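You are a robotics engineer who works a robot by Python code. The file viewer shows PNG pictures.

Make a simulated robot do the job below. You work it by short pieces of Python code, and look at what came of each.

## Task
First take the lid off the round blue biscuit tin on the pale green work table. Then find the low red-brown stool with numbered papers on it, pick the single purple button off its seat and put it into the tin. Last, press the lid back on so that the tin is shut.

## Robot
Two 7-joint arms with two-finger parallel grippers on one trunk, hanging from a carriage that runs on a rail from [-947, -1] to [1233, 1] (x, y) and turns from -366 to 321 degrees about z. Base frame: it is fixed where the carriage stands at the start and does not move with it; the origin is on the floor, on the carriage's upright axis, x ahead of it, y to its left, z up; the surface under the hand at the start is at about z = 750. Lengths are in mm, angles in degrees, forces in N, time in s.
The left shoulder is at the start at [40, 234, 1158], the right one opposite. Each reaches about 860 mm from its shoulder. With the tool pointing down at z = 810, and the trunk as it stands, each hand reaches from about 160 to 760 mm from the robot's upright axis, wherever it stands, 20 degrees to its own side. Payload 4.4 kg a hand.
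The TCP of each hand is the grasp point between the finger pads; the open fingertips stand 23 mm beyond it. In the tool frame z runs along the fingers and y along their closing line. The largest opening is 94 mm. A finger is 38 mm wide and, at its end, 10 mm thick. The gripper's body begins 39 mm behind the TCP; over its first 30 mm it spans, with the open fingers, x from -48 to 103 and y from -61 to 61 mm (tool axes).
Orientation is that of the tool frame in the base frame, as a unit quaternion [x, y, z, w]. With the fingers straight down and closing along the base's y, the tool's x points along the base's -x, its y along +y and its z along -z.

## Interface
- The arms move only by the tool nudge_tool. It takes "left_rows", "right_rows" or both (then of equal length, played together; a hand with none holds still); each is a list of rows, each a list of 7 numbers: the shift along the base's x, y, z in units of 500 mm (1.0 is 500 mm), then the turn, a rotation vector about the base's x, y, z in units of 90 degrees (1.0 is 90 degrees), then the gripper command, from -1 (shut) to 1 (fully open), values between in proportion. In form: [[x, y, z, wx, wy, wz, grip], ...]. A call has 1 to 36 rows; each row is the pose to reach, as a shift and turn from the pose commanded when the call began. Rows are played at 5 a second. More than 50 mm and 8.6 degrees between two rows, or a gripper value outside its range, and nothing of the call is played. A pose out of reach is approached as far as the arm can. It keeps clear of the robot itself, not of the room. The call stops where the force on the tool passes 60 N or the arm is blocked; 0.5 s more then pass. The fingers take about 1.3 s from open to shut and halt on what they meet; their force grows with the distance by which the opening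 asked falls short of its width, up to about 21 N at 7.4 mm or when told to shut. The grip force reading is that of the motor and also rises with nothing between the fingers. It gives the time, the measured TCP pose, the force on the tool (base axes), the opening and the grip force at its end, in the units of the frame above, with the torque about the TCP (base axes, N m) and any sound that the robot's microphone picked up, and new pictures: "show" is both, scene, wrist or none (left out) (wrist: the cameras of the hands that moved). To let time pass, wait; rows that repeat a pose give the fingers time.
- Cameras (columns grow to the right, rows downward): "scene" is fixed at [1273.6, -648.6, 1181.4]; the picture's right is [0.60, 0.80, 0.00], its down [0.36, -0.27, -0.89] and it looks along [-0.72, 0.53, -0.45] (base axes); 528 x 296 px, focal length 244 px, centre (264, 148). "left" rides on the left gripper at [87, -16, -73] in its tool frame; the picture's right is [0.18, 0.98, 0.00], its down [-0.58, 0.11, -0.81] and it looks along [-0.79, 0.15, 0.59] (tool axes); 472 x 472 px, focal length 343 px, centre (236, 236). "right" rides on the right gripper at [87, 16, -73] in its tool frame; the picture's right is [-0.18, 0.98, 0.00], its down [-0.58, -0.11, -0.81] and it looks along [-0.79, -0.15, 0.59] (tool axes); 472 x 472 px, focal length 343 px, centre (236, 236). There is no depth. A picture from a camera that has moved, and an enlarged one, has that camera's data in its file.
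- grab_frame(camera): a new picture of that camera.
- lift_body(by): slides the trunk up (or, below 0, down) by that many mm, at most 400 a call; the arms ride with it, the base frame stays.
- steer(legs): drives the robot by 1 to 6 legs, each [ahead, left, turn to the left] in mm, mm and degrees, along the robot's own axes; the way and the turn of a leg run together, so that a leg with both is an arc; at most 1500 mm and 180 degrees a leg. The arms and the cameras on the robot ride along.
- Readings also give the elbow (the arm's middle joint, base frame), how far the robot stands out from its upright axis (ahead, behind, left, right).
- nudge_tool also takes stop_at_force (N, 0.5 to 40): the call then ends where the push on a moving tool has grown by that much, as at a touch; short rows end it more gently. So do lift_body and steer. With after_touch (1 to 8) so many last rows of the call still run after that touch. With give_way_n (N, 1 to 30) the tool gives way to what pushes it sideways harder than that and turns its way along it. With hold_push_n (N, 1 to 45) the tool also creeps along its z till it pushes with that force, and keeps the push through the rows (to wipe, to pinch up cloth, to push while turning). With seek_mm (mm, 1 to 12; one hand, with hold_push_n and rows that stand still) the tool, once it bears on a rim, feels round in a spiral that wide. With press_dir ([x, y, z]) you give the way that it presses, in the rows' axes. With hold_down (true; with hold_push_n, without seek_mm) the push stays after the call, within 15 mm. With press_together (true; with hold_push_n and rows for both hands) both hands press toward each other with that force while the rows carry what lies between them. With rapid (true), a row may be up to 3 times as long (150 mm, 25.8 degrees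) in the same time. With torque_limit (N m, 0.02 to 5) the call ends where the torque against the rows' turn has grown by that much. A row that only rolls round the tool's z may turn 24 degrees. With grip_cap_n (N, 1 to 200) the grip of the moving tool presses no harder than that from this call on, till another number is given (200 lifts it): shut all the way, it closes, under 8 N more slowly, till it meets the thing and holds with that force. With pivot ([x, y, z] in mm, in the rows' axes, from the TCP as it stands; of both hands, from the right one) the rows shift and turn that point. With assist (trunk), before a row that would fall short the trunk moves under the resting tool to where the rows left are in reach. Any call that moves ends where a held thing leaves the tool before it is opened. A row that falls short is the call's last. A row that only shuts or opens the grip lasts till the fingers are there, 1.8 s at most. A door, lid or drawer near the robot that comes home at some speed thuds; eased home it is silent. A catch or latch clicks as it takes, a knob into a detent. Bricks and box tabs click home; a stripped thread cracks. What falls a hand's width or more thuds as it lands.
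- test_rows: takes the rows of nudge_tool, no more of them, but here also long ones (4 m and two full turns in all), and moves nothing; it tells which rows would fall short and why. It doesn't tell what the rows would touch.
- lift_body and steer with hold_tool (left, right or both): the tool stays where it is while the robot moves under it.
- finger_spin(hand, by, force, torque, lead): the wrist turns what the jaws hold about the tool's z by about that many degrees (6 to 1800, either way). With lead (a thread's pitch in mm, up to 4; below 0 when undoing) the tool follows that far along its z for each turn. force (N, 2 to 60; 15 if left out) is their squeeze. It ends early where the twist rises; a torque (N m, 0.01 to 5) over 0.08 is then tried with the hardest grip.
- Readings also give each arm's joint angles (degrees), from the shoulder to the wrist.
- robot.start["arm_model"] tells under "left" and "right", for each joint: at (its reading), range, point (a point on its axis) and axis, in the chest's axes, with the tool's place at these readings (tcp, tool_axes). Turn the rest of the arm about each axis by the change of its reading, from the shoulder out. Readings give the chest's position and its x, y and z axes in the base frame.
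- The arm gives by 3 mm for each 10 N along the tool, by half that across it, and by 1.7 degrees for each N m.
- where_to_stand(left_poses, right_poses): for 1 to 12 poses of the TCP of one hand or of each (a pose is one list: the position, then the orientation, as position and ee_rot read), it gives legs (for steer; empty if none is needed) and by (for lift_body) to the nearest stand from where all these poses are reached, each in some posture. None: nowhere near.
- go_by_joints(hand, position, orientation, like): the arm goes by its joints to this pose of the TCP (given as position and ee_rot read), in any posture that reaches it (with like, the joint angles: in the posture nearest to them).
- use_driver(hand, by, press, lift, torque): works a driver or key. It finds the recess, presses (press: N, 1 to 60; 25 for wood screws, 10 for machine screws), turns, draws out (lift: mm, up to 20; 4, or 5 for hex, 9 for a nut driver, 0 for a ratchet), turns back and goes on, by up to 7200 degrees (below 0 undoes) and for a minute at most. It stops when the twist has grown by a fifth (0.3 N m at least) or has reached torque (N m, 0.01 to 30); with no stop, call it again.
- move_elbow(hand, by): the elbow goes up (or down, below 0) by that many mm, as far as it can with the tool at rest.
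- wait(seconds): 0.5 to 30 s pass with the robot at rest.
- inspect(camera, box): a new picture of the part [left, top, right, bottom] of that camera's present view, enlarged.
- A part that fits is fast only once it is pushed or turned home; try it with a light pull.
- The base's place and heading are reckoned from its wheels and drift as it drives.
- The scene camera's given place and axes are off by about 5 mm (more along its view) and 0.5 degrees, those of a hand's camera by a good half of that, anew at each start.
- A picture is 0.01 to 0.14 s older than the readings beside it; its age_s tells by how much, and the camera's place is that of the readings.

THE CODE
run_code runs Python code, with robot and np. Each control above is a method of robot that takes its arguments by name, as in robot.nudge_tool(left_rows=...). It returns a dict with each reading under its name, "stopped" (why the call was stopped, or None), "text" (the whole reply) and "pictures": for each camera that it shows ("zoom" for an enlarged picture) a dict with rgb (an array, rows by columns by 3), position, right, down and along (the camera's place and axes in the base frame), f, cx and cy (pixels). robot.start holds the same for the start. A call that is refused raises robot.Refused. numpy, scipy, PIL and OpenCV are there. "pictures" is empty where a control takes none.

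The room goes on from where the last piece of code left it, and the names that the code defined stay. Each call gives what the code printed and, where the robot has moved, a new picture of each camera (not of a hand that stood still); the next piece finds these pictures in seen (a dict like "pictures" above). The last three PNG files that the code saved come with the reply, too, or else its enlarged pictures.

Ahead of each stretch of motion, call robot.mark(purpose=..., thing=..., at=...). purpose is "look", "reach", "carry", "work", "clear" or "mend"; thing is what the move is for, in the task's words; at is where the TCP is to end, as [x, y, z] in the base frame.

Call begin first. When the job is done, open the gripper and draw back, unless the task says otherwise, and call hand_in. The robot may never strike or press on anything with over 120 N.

Request:
begin()

```text
The code runs in /workdir/runs/start0.
time: 0.0
left_position: [537.9, 79.4, 1060.8]
left_ee_rot: [0.0, 1.0, 0.0, 0.0]
left_ft_force: [-0.8, -0.2, -0.1]
left_torque: [-0.01, -0.02, -0.02]
left_opening: 93.8
left_grasp_force: 0.1
left_joint angles: [76.6, 20.7, -60.2, 93.6, 77.9, -115.2, 66.9]
left_elbow: [394.8, 342.5, 1091.2]
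right_position: [497.1, -342.9, 1113.1]
right_ee_rot: [0.001, 1.0, 0.0, 0.0]
right_ft_force: [0.0, 0.5, -0.1]
right_torque: [-0.02, 0.01, 0.03]
right_opening: 94.0
right_grasp_force: 0.0
right_joint angles: [80.3, 56.4, -57.3, 103.7, -89.5, 115.2, -134.1]
right_elbow: [271.2, -530.6, 1135.7]
trunk travel left (down, up): [-375.0, 395.0]
robot x, y, heading: [1.3, -1.5, -0.0]
stands out: [589.0, 94.0, 420.0, 613.0]
chest position: [-0.5, 0.1, 1158.8]
chest axes: [[1.0, 0.0, 0.0], [0.0, 1.0, 0.0], [0.0, 0.0, 1.0]]
at 0 s; pictures: scene, right, left
```

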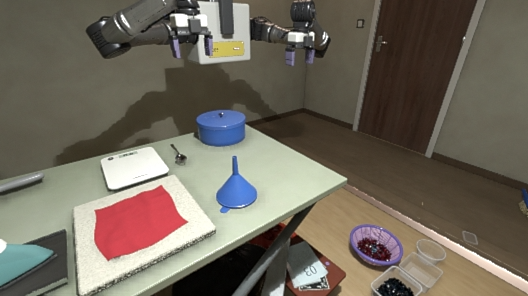

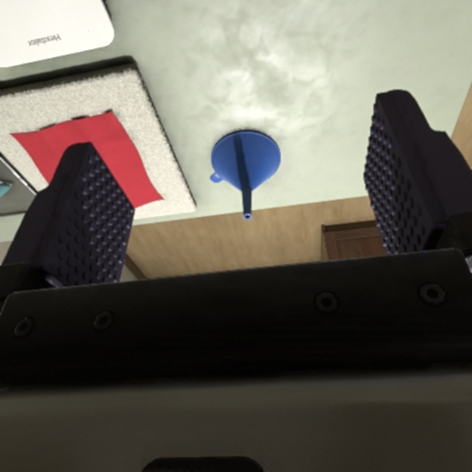

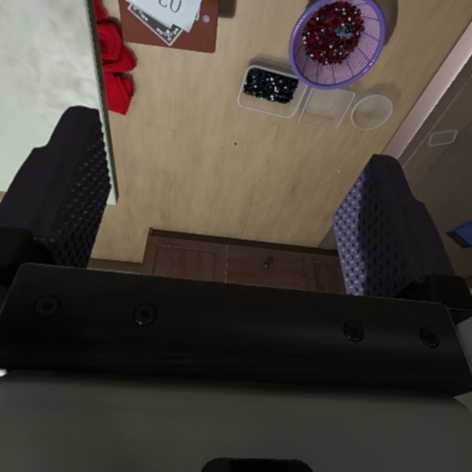

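```python
import json
from PIL import Image
print(robot.start.keys())
for k,v in robot.start.items():
    if k not in ('pictures','text'): print(k, v)
for c,p in robot.start['pictures'].items():
    print(c, {k:v for k,v in p.items() if k!='rgb'})
z1=robot.inspect(camera='scene', box=[180,95,268,155])
z2=robot.inspect(camera='scene', box=[270,230,370,296])
z3=robot.inspect(camera='left', box=[110,0,250,80])
```

```text
dict_keys(['stopped', 'text', 'time', 'left_position', 'left_ee_rot', 'left_ft_force', 'left_torque', 'left_opening', 'left_grasp_force', 'left_joint angles', 'left_elbow', 'right_position', 'right_ee_rot', 'right_ft_force', 'right_torque', 'right_opening', 'right_grasp_force', 'right_joint angles', 'right_elbow', 'trunk travel left (down, up)', 'robot x, y, heading', 'stands out', 'chest position', 'chest axes', 'pictures', 'arm_model'])
stopped None
time 0.0
left_position [537.9, 79.4, 1060.8]
left_ee_rot [0.0, 1.0, 0.0, 0.0]
left_ft_force [-0.8, -0.2, -0.1]
left_torque [-0.01, -0.02, -0.02]
left_opening 93.8
left_grasp_force 0.1
left_joint angles [76.6, 20.7, -60.2, 93.6, 77.9, -115.2, 66.9]
left_elbow [394.8, 342.5, 1091.2]
right_position [497.1, -342.9, 1113.1]
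right_ee_rot [0.001, 1.0, 0.0, 0.0]
right_ft_force [0.0, 0.5, -0.1]
right_torque [-0.02, 0.01, 0.03]
right_opening 94.0
right_grasp_force 0.0
right_joint angles [80.3, 56.4, -57.3, 103.7, -89.5, 115.2, -134.1]
right_elbow [271.2, -530.6, 1135.7]
trunk travel left (down, up) [-375.0, 395.0]
robot x, y, heading [1.3, -1.5, -0.0]
stands out [589.0, 94.0, 420.0, 613.0]
chest position [-0.5, 0.1, 1158.8]
chest axes [[1.0, 0.0, 0.0], [0.0, 1.0, 0.0], [0.0, 0.0, 1.0]]
arm_model {'left': {'at': [76.65, 20.69, -60.21, 93.57, 77.88, -115.17, 66.86], 'range': [[-66.0, 170.0], [-23.0, 147.0], [-147.0, 147.0], [2.0, 144.0], [-164.0, 164.0], [-115.0, 115.0], [-172.0, 172.0]], 'point': [[40.0, 161.4, 0.0], [40.0, 234.3, 0.0], [142.3, 274.0, -24.3], [393.8, 341.3, -68.0], [460.0, 264.0, -29.6], [538.7, 79.8, 64.5], [538.8, 79.8, 9.5]], 'axis': [[0.0, -1.0, 0.0], [0.2309, 0.0, 0.973], [-0.9102, -0.3533, 0.216], [-0.0296, -0.4648, -0.8849], [-0.3556, 0.8323, -0.4253], [-0.9196, -0.3929, 0.0], [0.0, 0.0, 1.0]], 'slides': [False, False, False, False, False, False, False], 'tcp': [538.8, 79.8, -97.5], 'tool_axes': [[-1.0, 0.0001, 0.0], [0.0001, 1.0, 0.0], [0.0, 0.0, -1.0]]}, 'right': {'at': [80.29, 56.43, -57.27, 103.71, -89.5, 115.16, -134.14], 'range': [[-66.0, 170.0], [-23.0, 147.0], [-147.0, 147.0], [2.0, 144.0], [-164.0, 164.0], [-115.0, 115.0], [-172.0, 172.0]], 'point': [[40.0, -161.4, 0.0], [40.0, -234.4, 0.0], [101.2, -328.0, -10.5], [268.6, -531.8, -22.0], [356.6, -486.1, 22.5], [496.2, -342.4, 116.6], [496.2, -342.4, 61.6]], 'axis': [[0.0, -1.0, 0.0], [-0.1687, 0.0, -0.9857], [0.545, -0.8332, -0.0933], [-0.3021, -0.2989, 0.9052], [0.6307, 0.6493, 0.4249], [-0.7174, 0.6967, 0.0002], [-0.0004, -0.0001, -1.0]], 'slides': [False, False, False, False, False, False, False], 'tcp': [496.2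, -342.4, -45.4], 'tool_axes': [[-1.0, 0.0003, 0.0004], [0.0003, 1.0, -0.0001], [-0.0004, -0.0001, -1.0]]}}
scene {'position': array([1273.6, -648.6, 1181.4]), 'right': array([0.5971, 0.8021, 0.    ]), 'down': array([ 0.3632, -0.2704, -0.8916]), 'along': array([-0.7152,  0.5324, -0.4528]), 'f': 243.6, 'cx': 264.0, 'cy': 148.0, 'age_s': 0.117}
right {'position': array([ 408.1, -326.2, 1185.1]), 'right': array([1.831e-01, 9.831e-01, 4.000e-04]), 'down': array([ 0.5827, -0.1088,  0.8054]), 'along': array([ 0.7919, -0.1472, -0.5928]), 'f': 343.1, 'cx': 236.0, 'cy': 236.0, 'age_s': 0.049}
left {'position': array([ 451.7,   63.5, 1134.4]), 'right': array([-1.841e-01,  9.829e-01, -2.000e-04]), 'down': array([0.5812, 0.109 , 0.8064]), 'along': array([ 0.7928,  0.1484, -0.5913]), 'f': 343.1, 'cx': 236.0, 'cy': 236.0, 'age_s': 0.028}
at 0 s; pictures: 002_zoom.png, 003_zoom.png, 004_zoom.png
```

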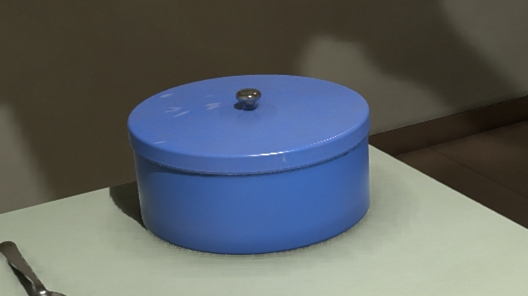

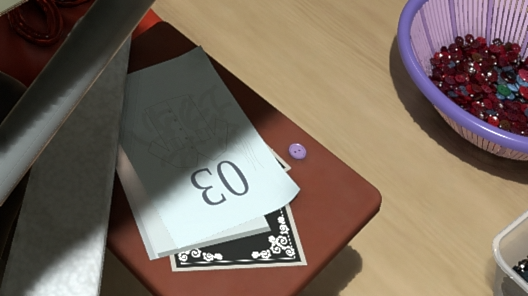

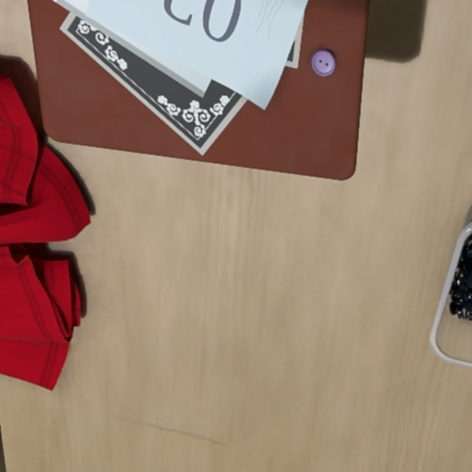

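```python
def ray(p,u,v):
    d=np.array(p['along'])+np.array(p['right'])*(u-p['cx'])/p['f']+np.array(p['down'])*(v-p['cy'])/p['f']
    return np.array(p['position'],float), d/np.linalg.norm(d)
def onz(p,u,v,z):
    o,d=ray(p,u,v); return o+d*(z-o[2])/d[2]
def proj(p,X):
    q=np.array(X,float)-np.array(p['position'])
    w=q@np.array(p['along'])
    return np.array([p['cx']+p['f']*(q@np.array(p['right']))/w, p['cy']+p['f']*(q@np.array(p['down']))/w]).T
def tri(rs):
    A=np.zeros((3,3));b=np.zeros(3)
    for o,d in rs:
        M=np.eye(3)-np.outer(d,d);A+=M;b+=M@o
    X=np.linalg.solve(A,b)
    return X,[float(np.linalg.norm(np.cross(X-o,d))) for o,d in rs]
Z1,Z2,Z3=[z['pictures']['zoom'] for z in (z1,z2,z3)]
for Z in (Z1,Z2,Z3): print({k:v for k,v in Z.items() if k!='rgb'}, Z['rgb'].shape)
S0=robot.start['pictures']['scene'];L0=robot.start['pictures']['left'];R0=robot.start['pictures']['right']
print('button',tri([ray(Z2,297.5,151),ray(Z3,323.5,63)]))
print('stool corner',tri([ray(Z2,381,198),ray(Z3,353,178)]))
print('funnel tip',tri([ray(S0,234.5,156.5),ray(R0,247,215)]))
for nm,uv in dict(tinfront=(255,253),tinL=(143,222),tinR=(369,205)).items(): print(nm,onz(Z1,*uv,750))
for nm,uv in dict(c1=(347,179),c2=(246,125),c3=(0,179),c4=(131,296)).items(): print(nm,onz(S0,*uv,750))
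im=Image.fromarray(S0['rgb']).resize((1584,888),Image.LANCZOS);im.save('s0.png')
```

```text
{'position': array([1273.6, -648.6, 1181.4]), 'right': array([0.5971, 0.8021, 0.    ]), 'down': array([ 0.3632, -0.2704, -0.8916]), 'along': array([-0.7152,  0.5324, -0.4528]), 'f': 1201.9, 'cx': 461.3, 'cy': 261.5, 'age_s': 0.117} (296, 528, 3)
{'position': array([1273.6, -648.6, 1181.4]), 'right': array([0.5971, 0.8021, 0.    ]), 'down': array([ 0.3632, -0.2704, -0.8916]), 'along': array([-0.7152,  0.5324, -0.4528]), 'f': 1092.6, 'cx': 12.8, 'cy': -367.8, 'age_s': 0.117} (296, 528, 3)
{'position': array([ 451.7,   63.5, 1134.4]), 'right': array([-1.841e-01,  9.829e-01, -2.000e-04]), 'down': array([0.5812, 0.109 , 0.8064]), 'along': array([ 0.7928,  0.1484, -0.5913]), 'f': 1156.8, 'cx': 424.8, 'cy': 795.7, 'age_s': 0.028} (472, 472, 3)
button (array([831.9536335 ,  55.58242624, 178.62636691]), [2.828547385355622, 2.8285473853556335])
stool corner (array([914.99362301,  88.18969381, 169.73329322]), [3.8737414223886946, 3.8737414223885778])
funnel tip (array([ 779.50838535, -378.27233049,  872.78107333]), [1.1092500573782755, 1.1092500573784112])
tinfront [ 481.07240219 -265.37299834  750.        ]
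tinL [ 371.81484949 -313.59774225  750.        ]
tinR [ 456.62472543 -140.94714946  750.        ]
c1 [918.93866408 -61.0082688  750.        ]
c2 [344.82038744 -65.00695529 750.        ]
c3 [ 270.95929932 -931.45584621  750.        ]
c4 [ 917.659663   -678.88300966  750.        ]
at 0 s; pictures: s0.png
```

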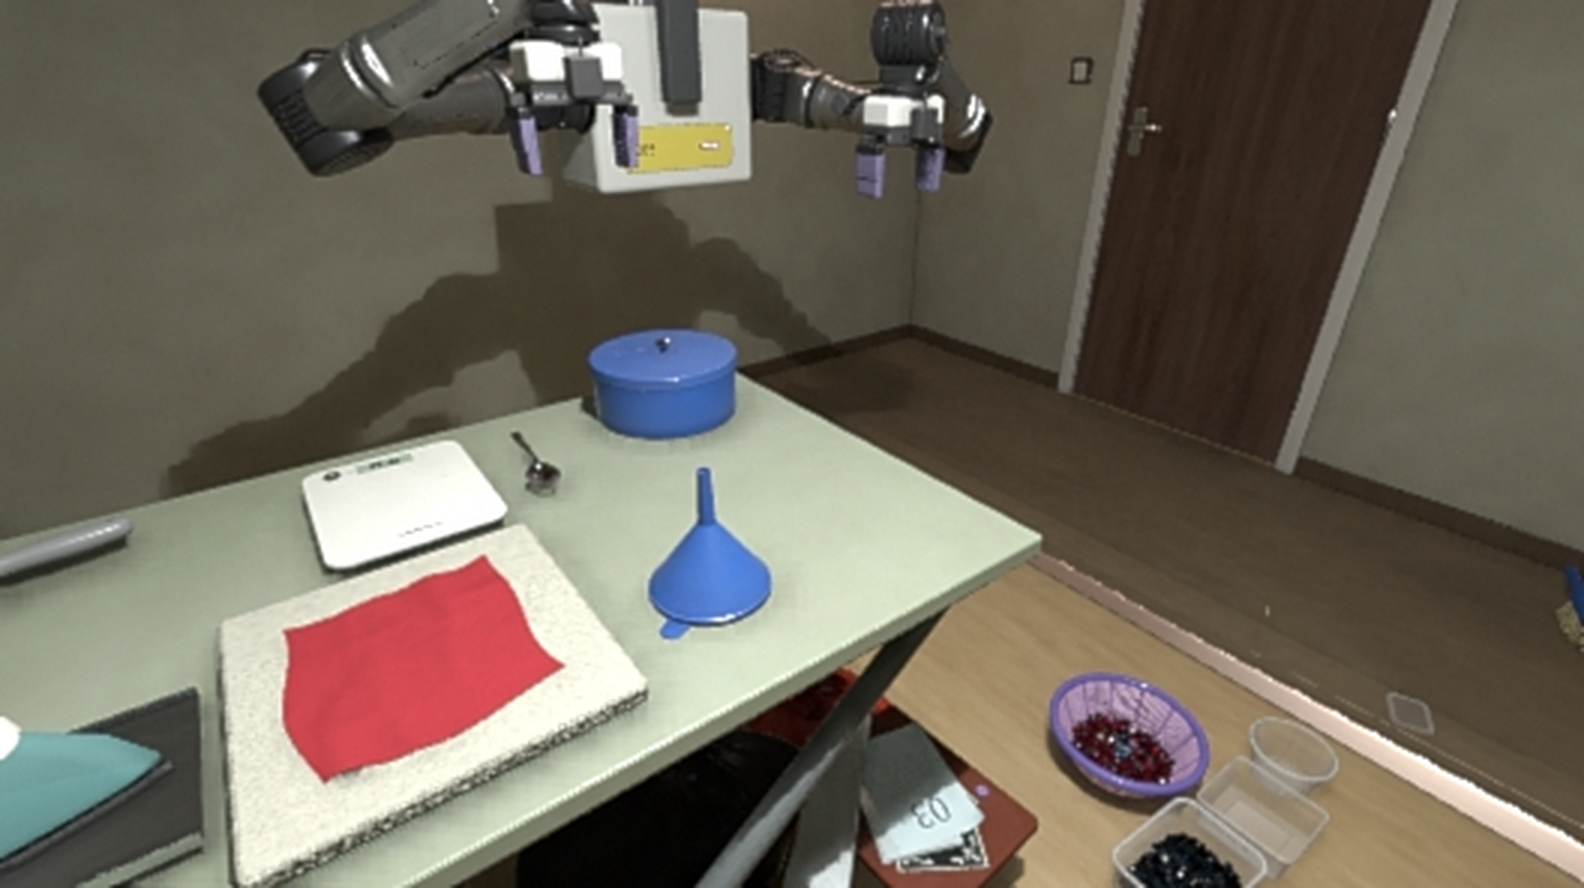

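```python
z4=robot.inspect(camera='scene', box=[190,104,254,150]); Z4=z4['pictures']['zoom']
Image.fromarray(Z4['rgb']).resize((Z4['rgb'].shape[1]*3,Z4['rgb'].shape[0]*3),Image.BICUBIC).save('t1.png')
z5=robot.inspect(camera='scene', box=[209,108,233,122]); Z5=z5['pictures']['zoom']
Image.fromarray(Z5['rgb']).resize((Z5['rgb'].shape[1]*2,Z5['rgb'].shape[0]*2),Image.BICUBIC).save('t2.png')
print({k:v for k,v in Z4.items() if k!='rgb'},Z4['rgb'].shape)
print({k:v for k,v in Z5.items() if k!='rgb'},Z5['rgb'].shape)
```

```text
{'position': array([1273.6, -648.6, 1181.4]), 'right': array([0.5971, 0.8021, 0.    ]), 'down': array([ 0.3632, -0.2704, -0.8916]), 'along': array([-0.7152,  0.5324, -0.4528]), 'f': 1567.6, 'cx': 534.3, 'cy': 283.1, 'age_s': 0.117} (296, 528, 3)
{'position': array([1273.6, -648.6, 1181.4]), 'right': array([0.5971, 0.8021, 0.    ]), 'down': array([ 0.3632, -0.2704, -0.8916]), 'along': array([-0.7152,  0.5324, -0.4528]), 'f': 3897.9, 'cx': 952.0, 'cy': 676.0, 'age_s': 0.117} (296, 528, 3)
at 0 s; pictures: t1.png, t2.png
```

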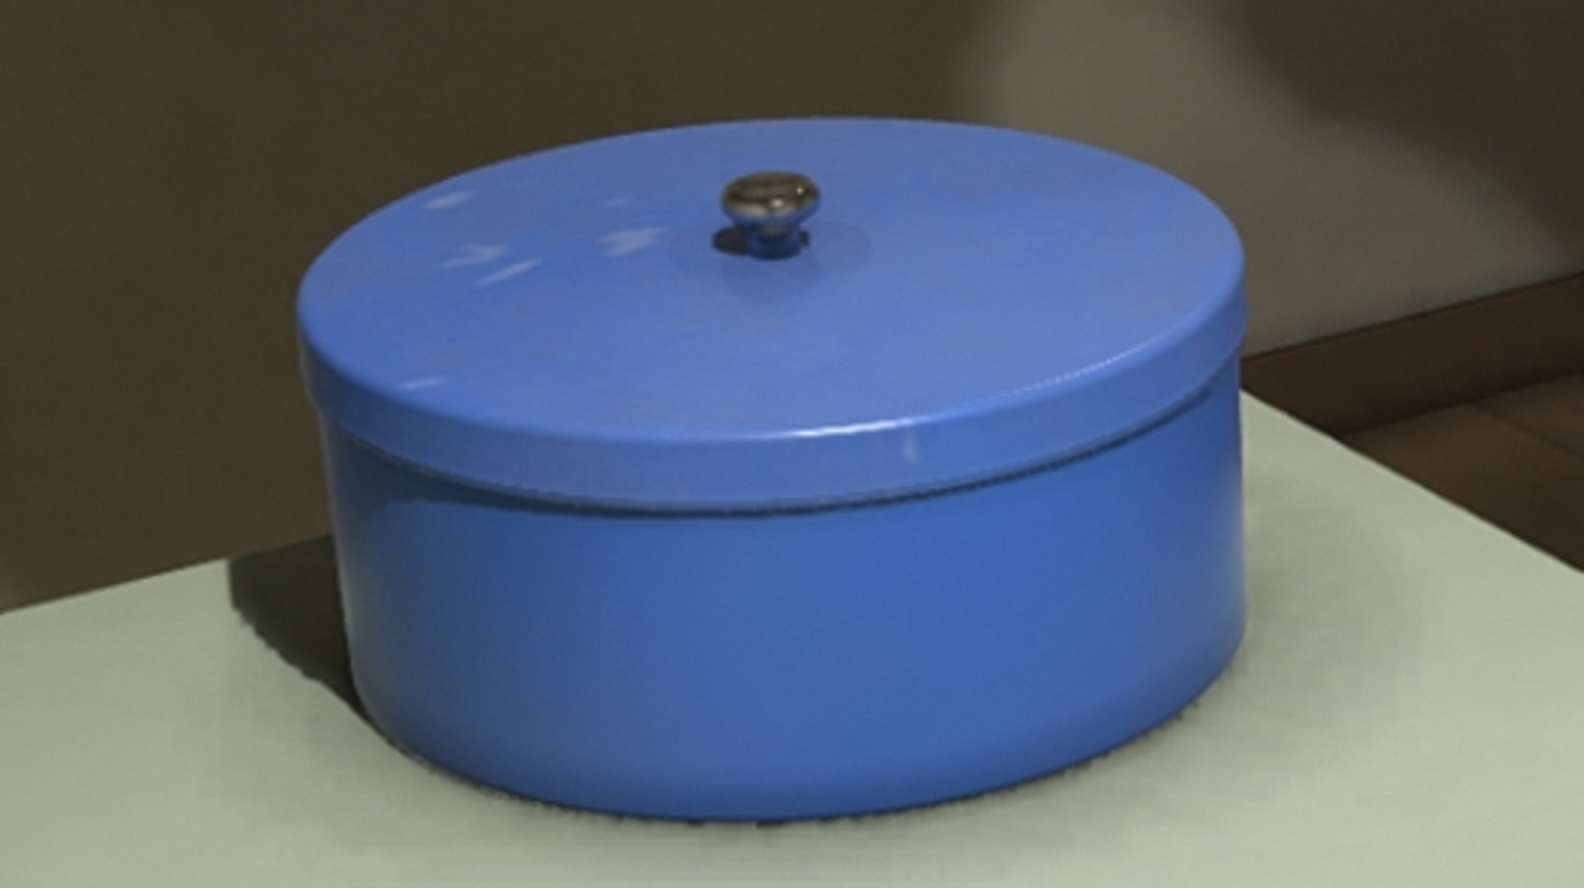

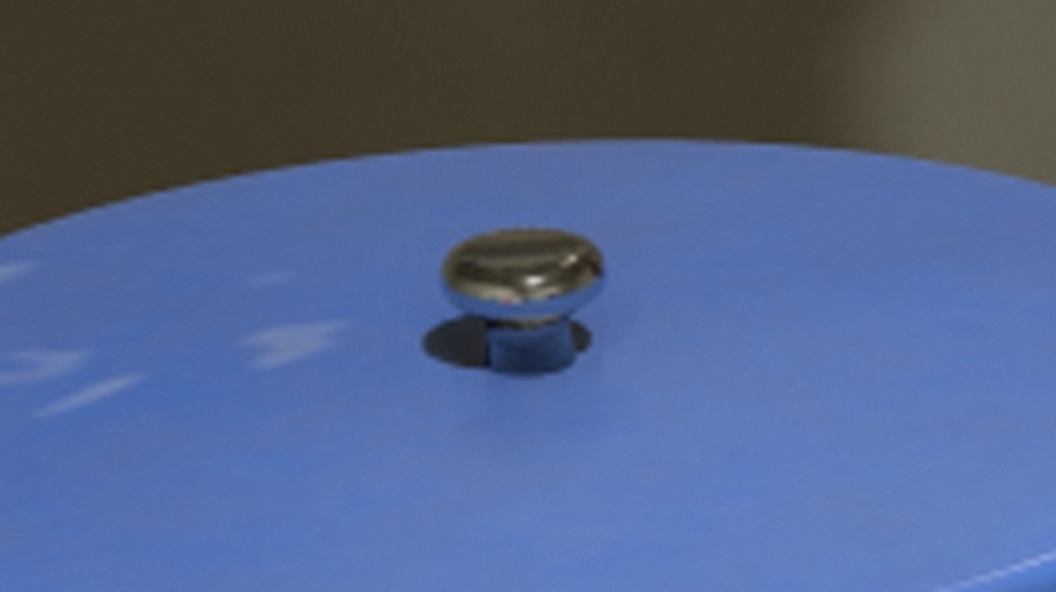

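```python
from scipy.optimize import least_squares
from scipy.spatial.transform import Rotation as Rot
th=np.linspace(0,2*np.pi,1441)
def circ(cx,cy,z,r): return np.c_[cx+r*np.cos(th),cy+r*np.sin(th),np.full_like(th,z)]
def cd(p,C,pts):
    P=proj(p,C); return [np.min(np.linalg.norm(P-q,axis=1)) for q in np.array(pts,float)]
top=np.array([(298,305),(330,245),(420,189),(560,146),(700,123),(840,117),(1000,128),(1130,162),(1215,208),(1244,262),(800,436),(600,438),(400,390),(1100,374)])/3
low=np.array([(400,463),(560,504),(700,511),(900,495),(1100,439),(1200,388)])/3
bot=np.array([(400,742),(500,790),(620,815),(760,821),(900,806),(1050,772),(1170,715),(1235,655)])/3
def res(x):
    cx,cy,r,R,zt,zl=x
    return np.r_[cd(Z4,circ(cx,cy,zt,R),top),cd(Z4,circ(cx,cy,zl,R),low),cd(Z4,circ(cx,cy,750.5,r),bot)]
s=least_squares(res,[410,-220,92,96,835,820],diff_step=1e-4);print(s.x,np.round(s.fun,1))
cx,cy,r,R,zt,zl=s.x
print('stem base',onz(Z5,531/2,359/2,zt),onz(Z5,531/2,359/2,zt+2))
o,d=ray(Z5,524/2,272/2)
t=((np.array([cx,cy])-o[:2])@d[:2])/(d[:2]@d[:2]);print('knob',o+t*d,'dia',163/2/Z5['f']*((t*d)@Z5['along']))
o,d=ray(Z5,531/2,359/2)
t=((np.array([cx,cy])-o[:2])@d[:2])/(d[:2]@d[:2]);print('stem',o+t*d,'dia',86/2/Z5['f']*((t*d)@Z5['along']))
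print('table edge in left cam',onz(L0,92,0,750),onz(L0,104,120,750),onz(L0,115,203,750))
print('table edge in right cam',onz(R0,135,226,750),onz(R0,368,197,750))
down=[0,1,0,0]
print(robot.where_to_stand(left_poses=[[832,56,200]+down])['text'])
print(robot.where_to_stand(right_poses=[[832,56,200]+down])['text'])
print(robot.where_to_stand(right_poses=[[cx,cy,855]+down])['text'])
print(robot.where_to_stand(left_poses=[[cx,cy,855]+down])['text'])
```

```text
[ 397.47038979 -218.46690781   98.08007864   99.83042391  835.29325514
  820.16269938] [0.2 0.3 0.5 0.6 0.9 0.6 0.3 1.3 1.  1.5 0.6 1.1 1.9 0.3 0.1 1.  0.6 0.1
 1.6 0.4 0.2 0.1 0.4 0.3 0.6 0.1 0.4 0.6]
stem base [ 389.41091908 -214.39823748  835.29325514] [ 394.52026234 -216.90730018  837.29325514]
knob [ 397.53163873 -218.34219594  850.28408225] dia 21.025001848521608
stem [ 397.51425984 -218.3775728   838.46522475] dia 11.151911474653039
table edge in left cam [609.4630388  -50.25423903 750.        ] [748.55770785 -55.13166083 750.        ] [912.56411591 -56.46581301 750.        ]
table edge in right cam [ 917.05264423 -632.14959508  750.        ] [ 914.36868552 -171.41935823  750.        ]
legs: [[1049.1, 0.9, 0.0], [0.0, 0.0, 15.0]]
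by: -300.0
legs: [[524.1, 0.5, 0.0], [0.0, 0.0, 60.0]]
by: -200.0
legs: []
by: 0.0
legs: [[74.1, 0.1, 0.0]]
by: 0.0
at 0 s; pictures: scene
```

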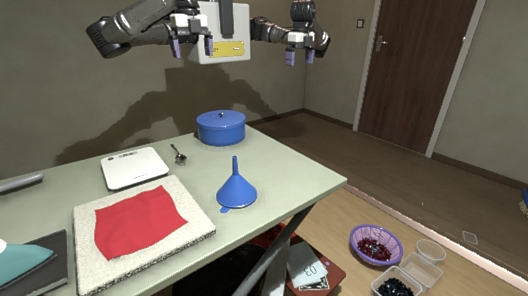

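```python
z6=robot.inspect(camera='scene', box=[160,0,340,90]); Z6=z6['pictures']['zoom']
Image.fromarray(Z6['rgb']).resize((Z6['rgb'].shape[1]*3,Z6['rgb'].shape[0]*3),Image.BICUBIC).save('t1.png')
def onx(p,u,v,x):
    o,d=ray(p,u,v); return o+d*(x-o[0])/d[0]
for x in (70,94,120):
    print(x,[np.round(onx(S0,u/3,v/3,x)) for u,v in [(602,192),(750,180),(747,12)]])
print(np.round(onx(S0,565/3,181/3,-94)))
for yaw in (0,45,90,135,180,-45,-90):
    q=(Rot.from_euler('z',yaw,degrees=True)*Rot.from_quat(down)).as_quat()
    a=robot.where_to_stand(left_poses=[[832,56,200]+list(q)]); b=robot.where_to_stand(right_poses=[[832,56,200]+list(q)])
    print(yaw,a['text'].replace('\n',' '),'|',b['text'].replace('\n',' '))
```

```text
70 [array([  70., -144., 1006.]), array([  70.,  149., 1003.]), array([  70.,  152., 1274.])]
94 [array([  94., -154., 1009.]), array([  94.,  134., 1006.]), array([  94.,  136., 1272.])]
120 [array([ 120., -165., 1013.]), array([ 120.,  116., 1010.]), array([ 120.,  119., 1270.])]
[ -94. -144. 1006.]
0 legs: [[1049.1, 0.9, 0.0], [0.0, 0.0, 15.0]] by: -300.0 | legs: [[524.1, 0.5, 0.0], [0.0, 0.0, 60.0]] by: -200.0
45 legs: [[1049.1, 0.9, 0.0], [0.0, 0.0, 15.0]] by: -300.0 | legs: [[524.1, 0.5, 0.0], [0.0, 0.0, 60.0]] by: -200.0
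90 legs: [[1049.1, 0.9, 0.0], [0.0, 0.0, 15.0]] by: -300.0 | legs: [[524.1, 0.5, 0.0], [0.0, 0.0, 60.0]] by: -200.0
135 legs: [[1049.1, 0.9, 0.0], [0.0, 0.0, 15.0]] by: -300.0 | legs: [[524.1, 0.5, 0.0], [0.0, 0.0, 60.0]] by: -200.0
180 legs: [[1049.1, 0.9, 0.0], [0.0, 0.0, 15.0]] by: -300.0 | legs: [[524.1, 0.5, 0.0], [0.0, 0.0, 60.0]] by: -200.0
-45 legs: [[1049.1, 0.9, 0.0], [0.0, 0.0, 15.0]] by: -300.0 | legs: [[524.1, 0.5, 0.0], [0.0, 0.0, 60.0]] by: -200.0
-90 legs: [[1049.1, 0.9, 0.0], [0.0, 0.0, 15.0]] by: -300.0 | legs: [[524.1, 0.5, 0.0], [0.0, 0.0, 60.0]] by: -200.0
at 0 s; pictures: scene, t1.png
```

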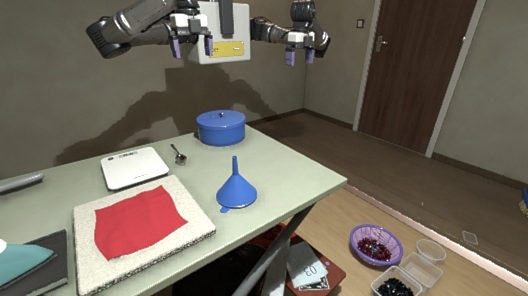

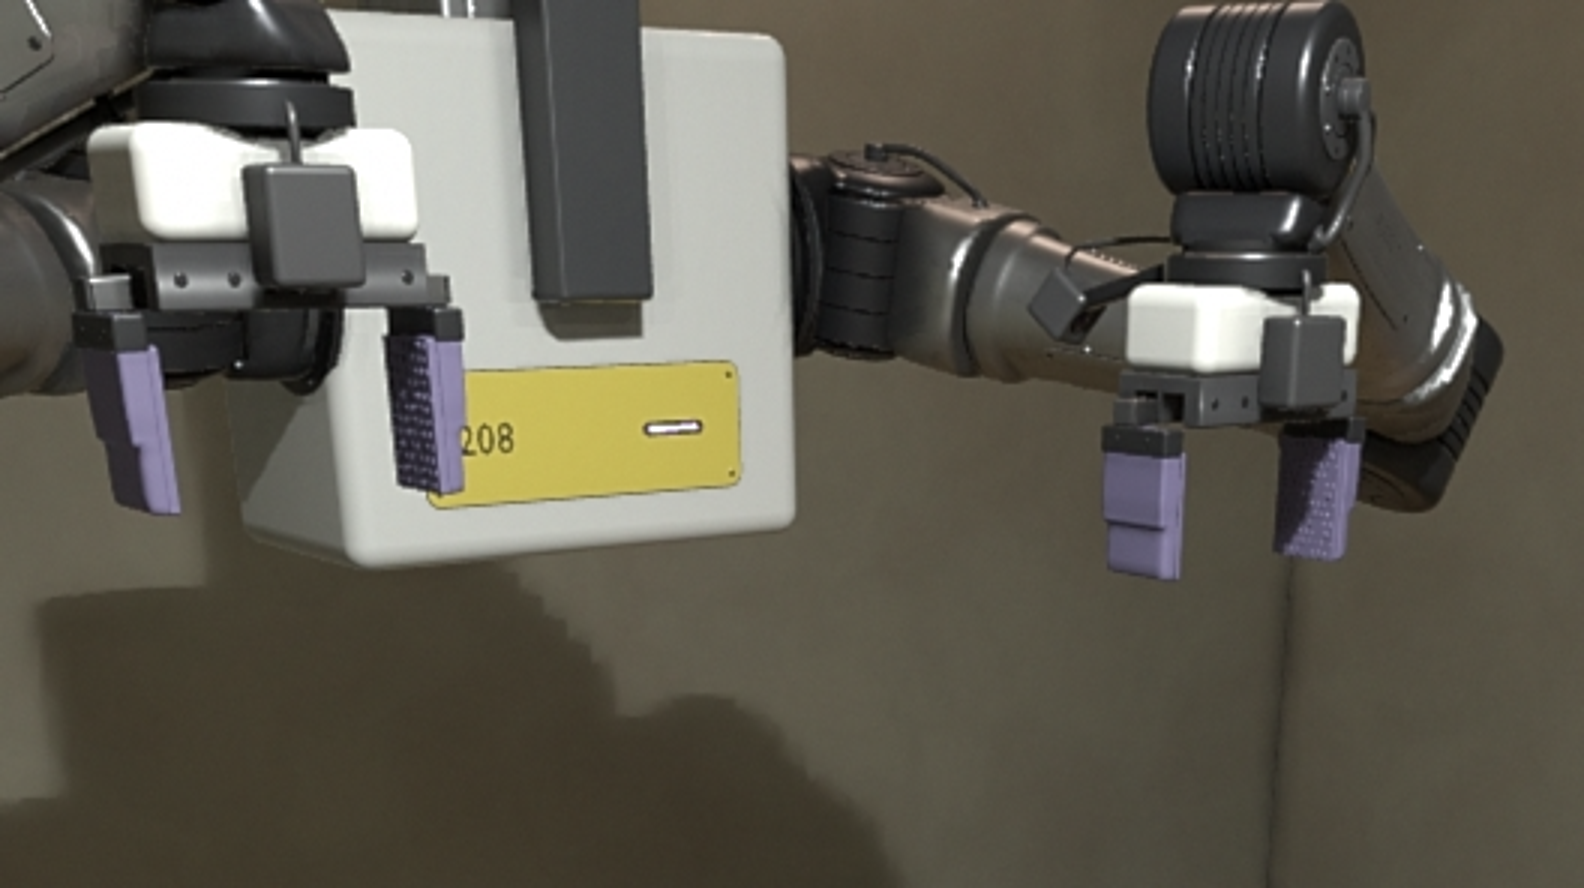

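```python
from scipy.interpolate import CubicSpline
AM=robot.start['arm_model']
def fk(hand,q):
    m=AM[hand];Rm=np.eye(3);t=np.zeros(3);pts=[]
    for i in range(7):
        p=np.array(m['point'][i]);a=np.array(m['axis'][i]);a=a/np.linalg.norm(a)
        pts.append(Rm@p+t)
        Ri=Rot.from_rotvec(a*np.radians(q[i]-m['at'][i])).as_matrix()
        t=t+Rm@(p-Ri@p);Rm=Rm@Ri
    return Rm@np.array(m['tcp'])+t, Rm@np.array(m['tool_axes']).T, np.array(pts)
def ik(hand,P,Rt,q0,w=0.02):
    rg=np.array(AM[hand]['range']);q0=np.clip(q0,rg[:,0]+.5,rg[:,1]-.5)
    def f(q):
        p,Rm,_=fk(hand,q);return np.r_[p-P,200*Rot.from_matrix(Rm@Rt.T).as_rotvec(),w*(q-q0)]
    s=least_squares(f,q0,bounds=(rg[:,0],rg[:,1]));return s.x,np.linalg.norm(s.fun[:6])
def Ryaw(y): return Rot.from_euler('z',y,degrees=True)*Rot.from_quat(down)
def G(mm): return float(np.clip(2*mm/94-1,-1,1))
st=dict(robot.start)
def upd(r):
    for k,v in r.items():
        if k!='pictures': st[k]=v
    return r
def plan(hand,wps,R1=None,g0=None,g1=None,n=None,vmax=42,rspan=(0,1),gspan=(0,.7),p0=None,R0=None):
    p0=np.array(st[hand+'_position'] if p0 is None else p0,float)
    R0=Rot.from_quat(st[hand+'_ee_rot']) if R0 is None else R0
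    W=np.array([p0]+[np.array(w,float) for w in wps]);d=np.r_[0,np.cumsum(np.linalg.norm(np.diff(W,axis=0),axis=1))]
    cs=CubicSpline(d,W,bc_type='natural');uu=np.linspace(0,d[-1],600);PP=cs(uu)
    ss=np.r_[0,np.cumsum(np.linalg.norm(np.diff(PP,axis=0),axis=1))];L=ss[-1]
    rv=np.zeros(3) if R1 is None else (R1*R0.inv()).as_rotvec()
    def build(n):
        t=(np.arange(n)+.5)/n;v=np.minimum(1,np.minimum(t,1-t)/.25);v=np.sin(v*np.pi/2);s=np.cumsum(v)/v.sum()
        P=np.c_[[np.interp(s*L,ss,PP[:,k]) for k in range(3)]].T
        fr=np.clip((s-rspan[0])/(rspan[1]-rspan[0]),0,1);fg=np.clip((s-gspan[0])/(gspan[1]-gspan[0]),0,1)
        return np.c_[(P-p0)/500,np.outer(fr,rv)/(np.pi/2),g0+((g0 if g1 is None else g1)-g0)*fg]
    if n is None:
        for n in range(2,80):
            r=build(n);dd=np.diff(np.vstack([np.zeros(7),r]),axis=0)
            if np.linalg.norm(dd[:,:3],axis=1).max()*500<=vmax and np.linalg.norm(dd[:,3:6],axis=1).max()*90<=8: break
    return build(n).tolist()
def show(r):
    print('stopped:',r['stopped']);print(r['text'])
# stands for the button
for X,hd,lf in [(600,0,-200),(650,0,-200),(700,0,-190),(550,-20,-200),(600,-20,-190)]:
    Rz=Rot.from_euler('z',hd,degrees=True);C=np.array([X,0,1158.8+lf])
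    for yaw in (-90,90):
        q=np.array(AM['left']['at']);p0=np.array(AM['left']['tcp']);P1=Rz.inv().apply(np.array([832,56,200])-C)
        for s_ in np.linspace(0,1,15)[1:]:
            q,e=ik('left',p0+(P1-p0)*s_,Ryaw((yaw-hd)*s_).as_matrix(),q)
        print(X,hd,lf,yaw,np.round(q),round(e,1),'elbow',np.round(Rz.apply(fk('left',q)[2][3])+C))
print('cabinet',onz(L0,152,230,0),onz(L0,335,250,0),'near edge',onz(Z4,0,612/3,750),onz(Z4,230/3,558/3,750))
rows=plan('right',[[410,-234,985],[397.5,-218.4,915]],R1=Ryaw(0),g0=1,g1=G(52))
print(len(rows),np.round(np.array(rows)[:,:3]*500+st['right_position']))
print(robot.test_rows(right_rows=rows)['text'])
print(robot.test_rows(right_rows=plan('right',[[410,-234,985],[397.5,-218.4,860]],R1=Ryaw(0),g0=1,g1=G(52)))['text'])
```

```text
600 0 -200 -90 [  27.    8. -110.   54.   34.  -43.   -4.] 0.0 elbow [799. 256. 619.]
600 0 -200 90 [ 10.   8. -73.  54.  16. -51. 152.] 0.0 elbow [717. 258. 592.]
650 0 -200 -90 [  24.    9. -113.   60.   27.  -45.    4.] 0.0 elbow [834. 266. 613.]
650 0 -200 90 [  6.  10. -75.  60.  11. -52. 158.] 0.0 elbow [738. 273. 588.]
700 0 -190 -90 [  21.    9. -116.   60.   22.  -45.   11.] 0.0 elbow [861. 262. 614.]
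700 0 -190 90 [  2.  11. -77.  60.   6. -50. 163.] 0.0 elbow [761. 274. 596.]
550 -20 -200 -90 [  25.   20. -103.   60.   32.  -40.    8.] 0.0 elbow [840. 247. 627.]
550 -20 -200 90 [  7.  18. -64.  60.  19. -49. 162.] 0.0 elbow [752. 268. 598.]
600 -20 -190 -90 [  22.   18. -106.   61.   26.  -41.   16.] 0.0 elbow [870. 243. 627.]
600 -20 -190 90 [  3.  17. -66.  61.  13. -48. 168.] 0.0 elbow [777. 270. 603.]
cabinet [2002.78302273 -112.92505641    0.        ] [2002.40248318  950.0907492     0.        ] near edge [ 282.35537212 -360.171524    750.        ] [ 283.99179836 -306.80914757  750.        ]
8 [[ 489. -333. 1105.]
 [ 470. -309. 1085.]
 [ 450. -283. 1061.]
 [ 431. -260. 1034.]
 [ 416. -241. 1002.]
 [ 405. -228.  966.]
 [ 400. -221.  930.]
 [ 398. -218.  915.]]
every row is in reach
every row is in reach
at 0 s; pictures: scene
```

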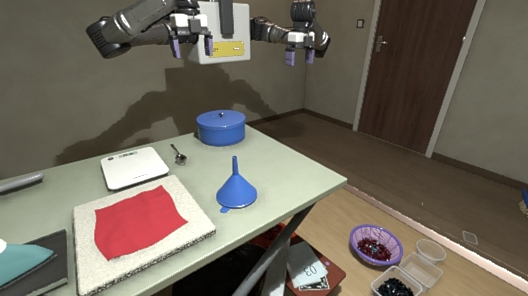

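```python
robot.mark(purpose='reach',thing='lid of the blue biscuit tin',at=[397.5,-218.4,863])
r=upd(robot.nudge_tool(right_rows=rows,show='both'));show(r)
R1=r['pictures']['right']
uv=proj(R1,[397.5,-218.4,850]);print(uv)
z=robot.inspect(camera='right',box=[int(uv[0]-55),int(uv[1]-55),int(uv[0]+55),int(uv[1]+55)]);ZR=z['pictures']['zoom']
z=robot.inspect(camera='scene',box=[180,70,270,150]);ZS=z['pictures']['zoom']
```

```text
stopped: None
time: 2.0
left_position: [537.7, 79.4, 1060.6]
left_ee_rot: [0.0, 1.0, 0.0, 0.0]
left_ft_force: [-0.6, 0.1, -0.4]
left_torque: [-0.02, 0.02, -0.01]
left_opening: 93.8
left_grasp_force: 0.2
left_joint angles: [76.5, 20.7, -60.3, 93.6, 77.7, -115.1, 66.8]
left_elbow: [393.1, 342.1, 1091.9]
right_position: [395.9, -218.7, 912.8]
right_ee_rot: [0.0, 1.0, 0.0, -0.003]
right_ft_force: [0.0, -0.3, -0.4]
right_torque: [0.0, -0.01, -0.02]
right_opening: 51.6
right_grasp_force: 0.0
right_joint angles: [70.7, 54.2, -82.8, 127.8, -103.8, 90.2, -107.1]
right_elbow: [270.6, -518.0, 1084.7]
right joints allow a turn about the tool's z of: [280.0, -60.0]
trunk travel left (down, up): [-375.0, 395.0]
robot x, y, heading: [1.3, -1.5, -0.0]
stands out: [589.0, 94.0, 420.0, 590.0]
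chest position: [-0.5, 0.0, 1159.5]
chest axes: [[1.0, 0.0, -0.0001], [0.0, 1.0, 0.0], [0.0001, 0.0, 1.0]]
[238.14048652 114.89267319]
at 2 s; pictures: scene, right, 032_zoom.png, 033_zoom.png
```

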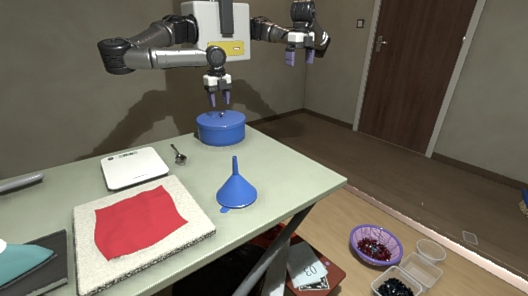

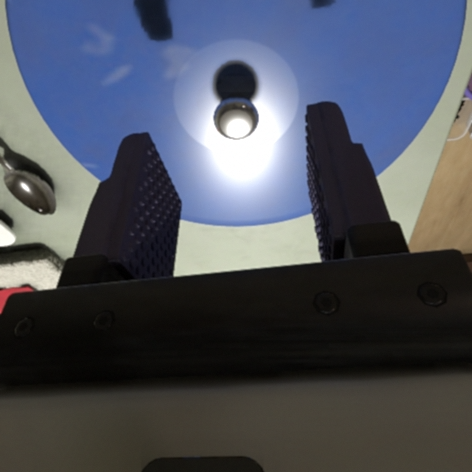

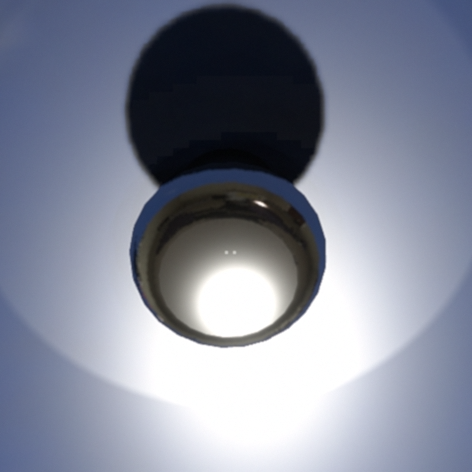

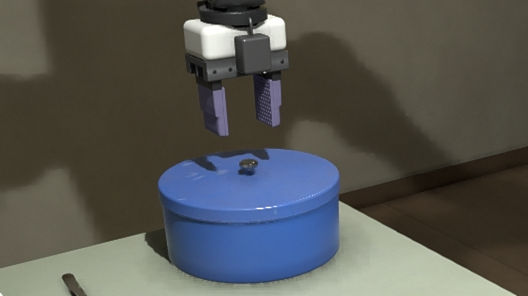

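```python
print(tri([ray(ZR,228.5,258),ray(Z5,524/2,273/2)]))
K,_=tri([ray(ZR,228.5,258),ray(Z5,524/2,273/2)])
print('dia',196/ZR['f']*((K-ZR['position'])@ZR['along']))
# lid outline in the hand picture
import cv2
def blue(p):
    a=p['rgb'].astype(int);return ((a[...,2]-a[...,0]>35)&(a[...,2]-a[...,1]>20)).astype(np.uint8)
m=blue(R1);pts=[]
for v in (5,30,60,90,120,150,170):
    xs=np.where(m[v])[0];pts+= [(xs.min(),v+.5)]
    xs=xs[xs<467];pts+=[(xs.max()+1,v+.5)]
for u in (190,220,250,280,305):
    ys=np.where(m[:240,u])[0];pts+=[(u+.5,ys.max()+1)]
print(pts)
for zz in (830,834,838):
    s=least_squares(lambda x:[np.linalg.norm(onz(R1,u,v,zz)[:2]-x[:2])-x[2] for u,v in pts],[397,-218,100],loss='soft_l1');print(zz,s.x,np.round(s.fun,1))
# where the fingertips are in the scene picture
P=np.array(st['right_position'])
for dy in (-26-10,-26,26,36):
    print(dy,[np.round(proj(ZS,P+[dx,dy,-23]),1) for dx in (-19,19)])
Image.fromarray(ZS['rgb']).resize((1584,888),Image.BICUBIC).save('t1.png')
```

```text
(array([ 399.11487675, -219.3670184 ,  850.75006728]), [0.21390649795115121, 0.2139064979511228])
dia 20.852300608550802
[(np.int64(6), 5.5), (np.int64(466), 5.5), (np.int64(9), 30.5), (np.int64(463), 30.5), (np.int64(17), 60.5), (np.int64(456), 60.5), (np.int64(28), 90.5), (np.int64(467), 90.5), (np.int64(44), 120.5), (np.int64(427), 120.5), (np.int64(67), 150.5), (np.int64(404), 150.5), (np.int64(88), 170.5), (np.int64(384), 170.5), (190.5, np.int64(222)), (220.5, np.int64(226)), (250.5, np.int64(226)), (280.5, np.int64(222)), (305.5, np.int64(215))]
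830 [ 402.77763181 -220.56698944  101.83016151] [-0.1 -0.  -0.   0.  -0.3  0.1 -0.1 11.1  0.2 -0.4  0.2 -0.4 -0.1 -0.3
  0.4  0.2  0.   0.  -0.4]
834 [ 400.32264893 -220.08842111   99.23426585] [-0.1 -0.  -0.   0.  -0.3  0.1 -0.1 10.8  0.2 -0.4  0.2 -0.4 -0.1 -0.3
  0.3  0.2  0.   0.  -0.4]
838 [ 397.86766521 -219.60984392   96.63837815] [-0.1 -0.  -0.  -0.  -0.3  0.1 -0.1 10.5  0.2 -0.4  0.2 -0.4 -0.1 -0.3
  0.3  0.1  0.   0.  -0.4]
-36 [array([207.1, 130.7]), array([222.7, 139.2])]
-26 [array([215.5, 129.1]), array([231.3, 137.5])]
26 [array([257.7, 121. ]), array([274.3, 128.9])]
36 [array([265.6, 119.4]), array([282.2, 127.3])]
at 2 s; pictures: t1.png
```

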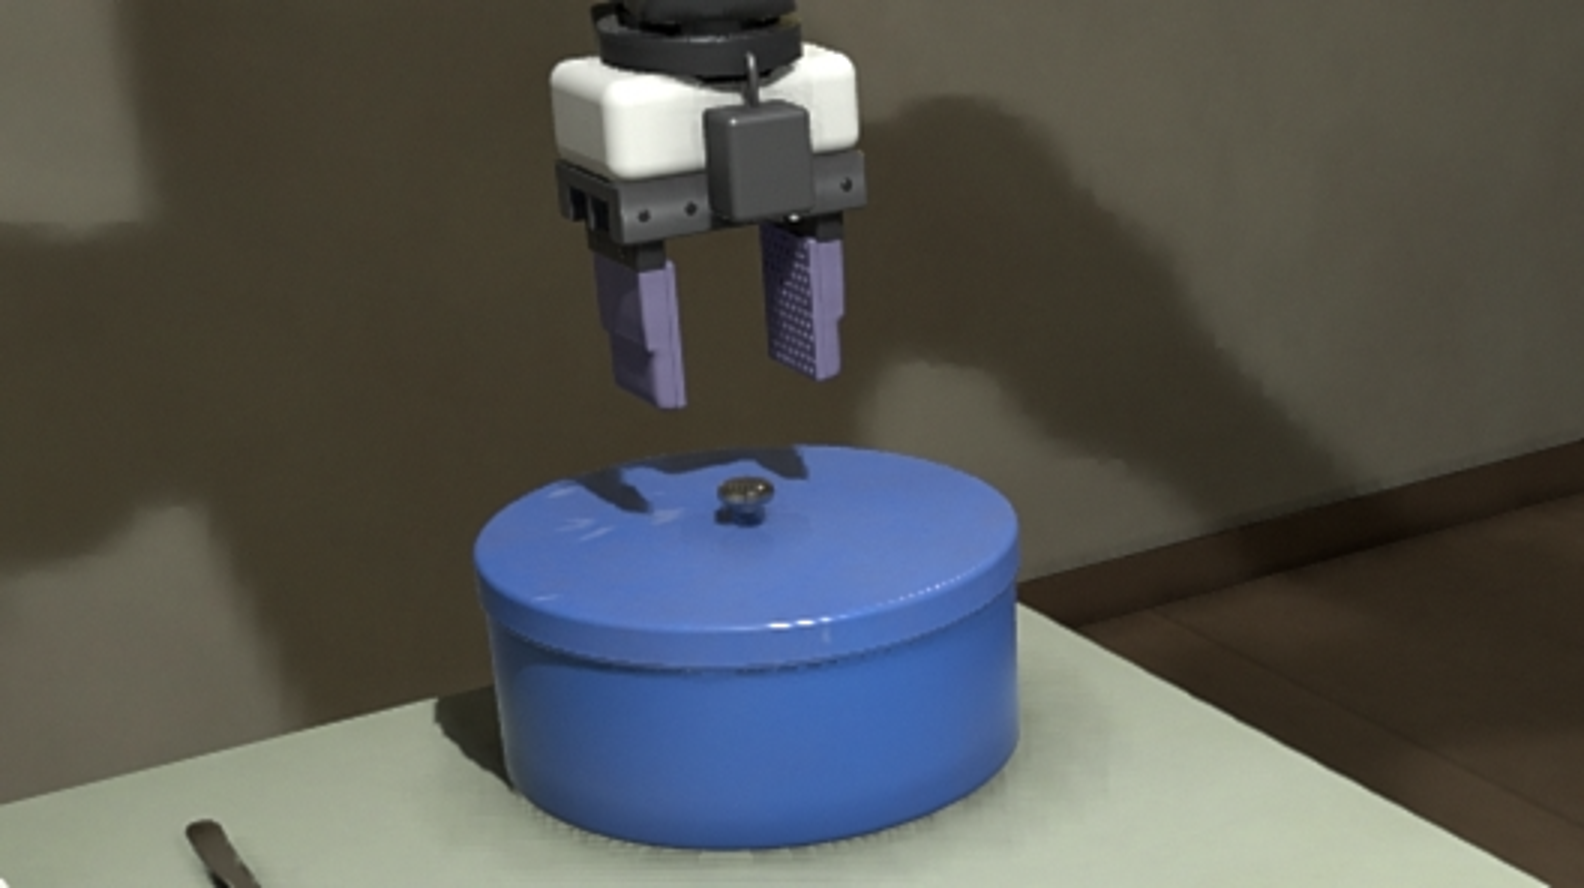

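```python
def overlay(p,curves,name,scale=3,pts=()):
    im=cv2.resize(p['rgb'],None,fx=scale,fy=scale,interpolation=cv2.INTER_CUBIC).copy()
    for C in curves:
        P=proj(p,C)*scale-.5
        cv2.polylines(im,[np.round(P*16).astype(np.int32)],False,(255,255,0),1,cv2.LINE_AA,4)
    for X in pts:
        P=proj(p,X)*scale-.5;cv2.drawMarker(im,(int(P[0]),int(P[1])),(255,0,0),cv2.MARKER_CROSS,14,1)
    Image.fromarray(im).save(name)
def fingers(hand,s=None):
    s=s or st;P=np.array(s[hand+'_position']);Rt=Rot.from_quat(s[hand+'_ee_rot']);w=s[hand+'_opening']/2;out=[]
    for sg in (-1,1):
        out.append(P+Rt.apply([[19,sg*w,-25],[19,sg*w,23],[-19,sg*w,23],[-19,sg*w,-25]]))
        out.append(P+Rt.apply([[19,sg*w,23],[19,sg*(w+10),23],[19,sg*(w+10),0]]))
    return out
z=robot.inspect(camera='right',box=[100,40,360,300]);Zf=z['pictures']['zoom']
overlay(Zf,fingers('right'),'t1.png',scale=2)
```

```text
at 2 s; pictures: t1.png
```

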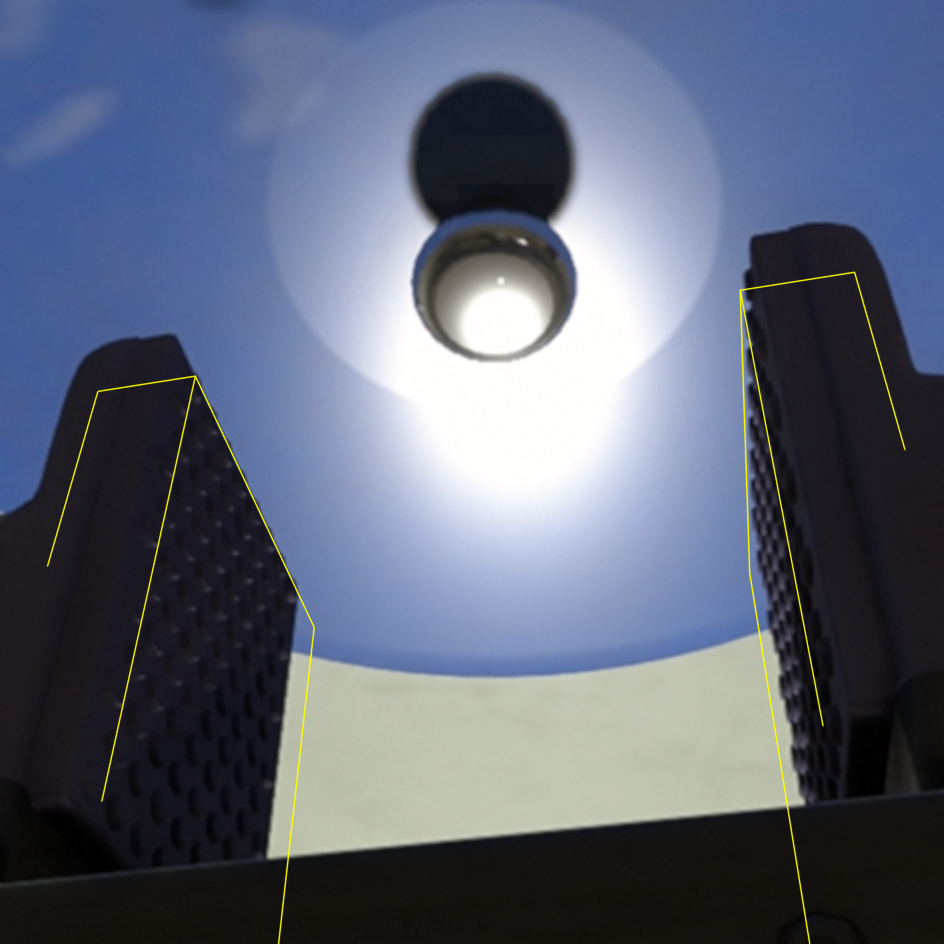

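```python
P=np.array(st['right_position']);Rt=Rot.from_quat(st['right_ee_rot']);w=st['right_opening']/2
def shifted(p,d):
    q=dict(p);q['position']=np.array(p['position'])+d;return q
T=P+Rt.apply([[19,-w,23],[-19,-w,23],[19,w,23]]);obs=np.array([(176,335),(297,595),(752,237)])/2
s=least_squares(lambda d:np.r_[(proj(shifted(Zf,d),T)-obs).ravel(),0.3*d],np.zeros(3));dR=s.x;print('right cam',dR,np.round(s.fun,1))
dR_tool=Rt.inv().apply(dR)
T=P+Rt.apply([[-19,-w,23],[-19,w,23]]);obs=np.array([(686,406),(819,380)])/3
s=least_squares(lambda d:np.r_[(proj(shifted(ZS,d),T)-obs).ravel(),0.1*d],np.zeros(3));dS=s.x;print('scene',dS,np.round(s.fun,1))
K2,e=tri([ray(shifted(ZR,dR),228.5,258),ray(shifted(Z5,dS),524/2,273/2)]);print(K2,e,'dia',196/ZR['f']*((K2-ZR['position']-dR)@ZR['along']))
```

```text
right cam [ 6.19395593 -0.71283124 -1.37438616] [-0.4 -2.3  3.   3.2 -1.8 -0.2  1.9 -0.2 -0.4]
scene [-1.30162924  2.67720318 -3.35705298] [ 0.7 -0.1 -0.7  0.1 -0.1  0.3 -0.3]
[ 404.82152757 -220.05512001  850.0428797 ] [0.1443649642463023, 0.14436496424630976] dia 20.7477286170818
at 2 s; pictures: none, as the robot has not moved
```

```python
rows=plan('right',[[402.5,-219.8,863.5]],g0=G(52),g1=G(36),n=5,gspan=(0,1))
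rows+= [rows[-1][:6]+[-1]]
r=upd(robot.nudge_tool(right_rows=rows,show='both'));show(r)
Rg=r['pictures']['right'];grasp=dict(st)
z=robot.inspect(camera='scene',box=[190,90,254,150]);Zg=z['pictures']['zoom']
```

```text
stopped: None
time: 4.3
left_position: [537.9, 79.4, 1060.7]
left_ee_rot: [0.0, 1.0, 0.0, 0.0]
left_ft_force: [-0.2, -0.1, 0.2]
left_torque: [0.01, 0.0, 0.01]
left_opening: 93.8
left_grasp_force: 0.2
left_joint angles: [76.5, 20.7, -60.3, 93.6, 77.8, -115.1, 66.8]
left_elbow: [393.1, 342.1, 1091.9]
right_position: [403.4, -218.6, 863.7]
right_ee_rot: [0.0, 1.0, -0.003, 0.0]
right_ft_force: [0.2, -0.1, -0.3]
right_torque: [-0.05, 0.01, -0.02]
right_opening: 20.2
right_grasp_force: 21.0
right_joint angles: [66.1, 52.9, -85.4, 123.7, -110.1, 86.2, -109.0]
right_elbow: [269.2, -513.0, 1061.8]
right joints allow a turn about the tool's z of: [290.0, -60.0]
trunk travel left (down, up): [-375.0, 395.0]
robot x, y, heading: [1.3, -1.5, -0.0]
stands out: [589.0, 94.0, 420.0, 583.0]
chest position: [-0.4, 0.0, 1159.5]
chest axes: [[1.0, 0.0, 0.0], [0.0, 1.0, 0.0], [0.0, 0.0, 1.0]]
at 4 s; pictures: scene, right, 037_zoom.png
```

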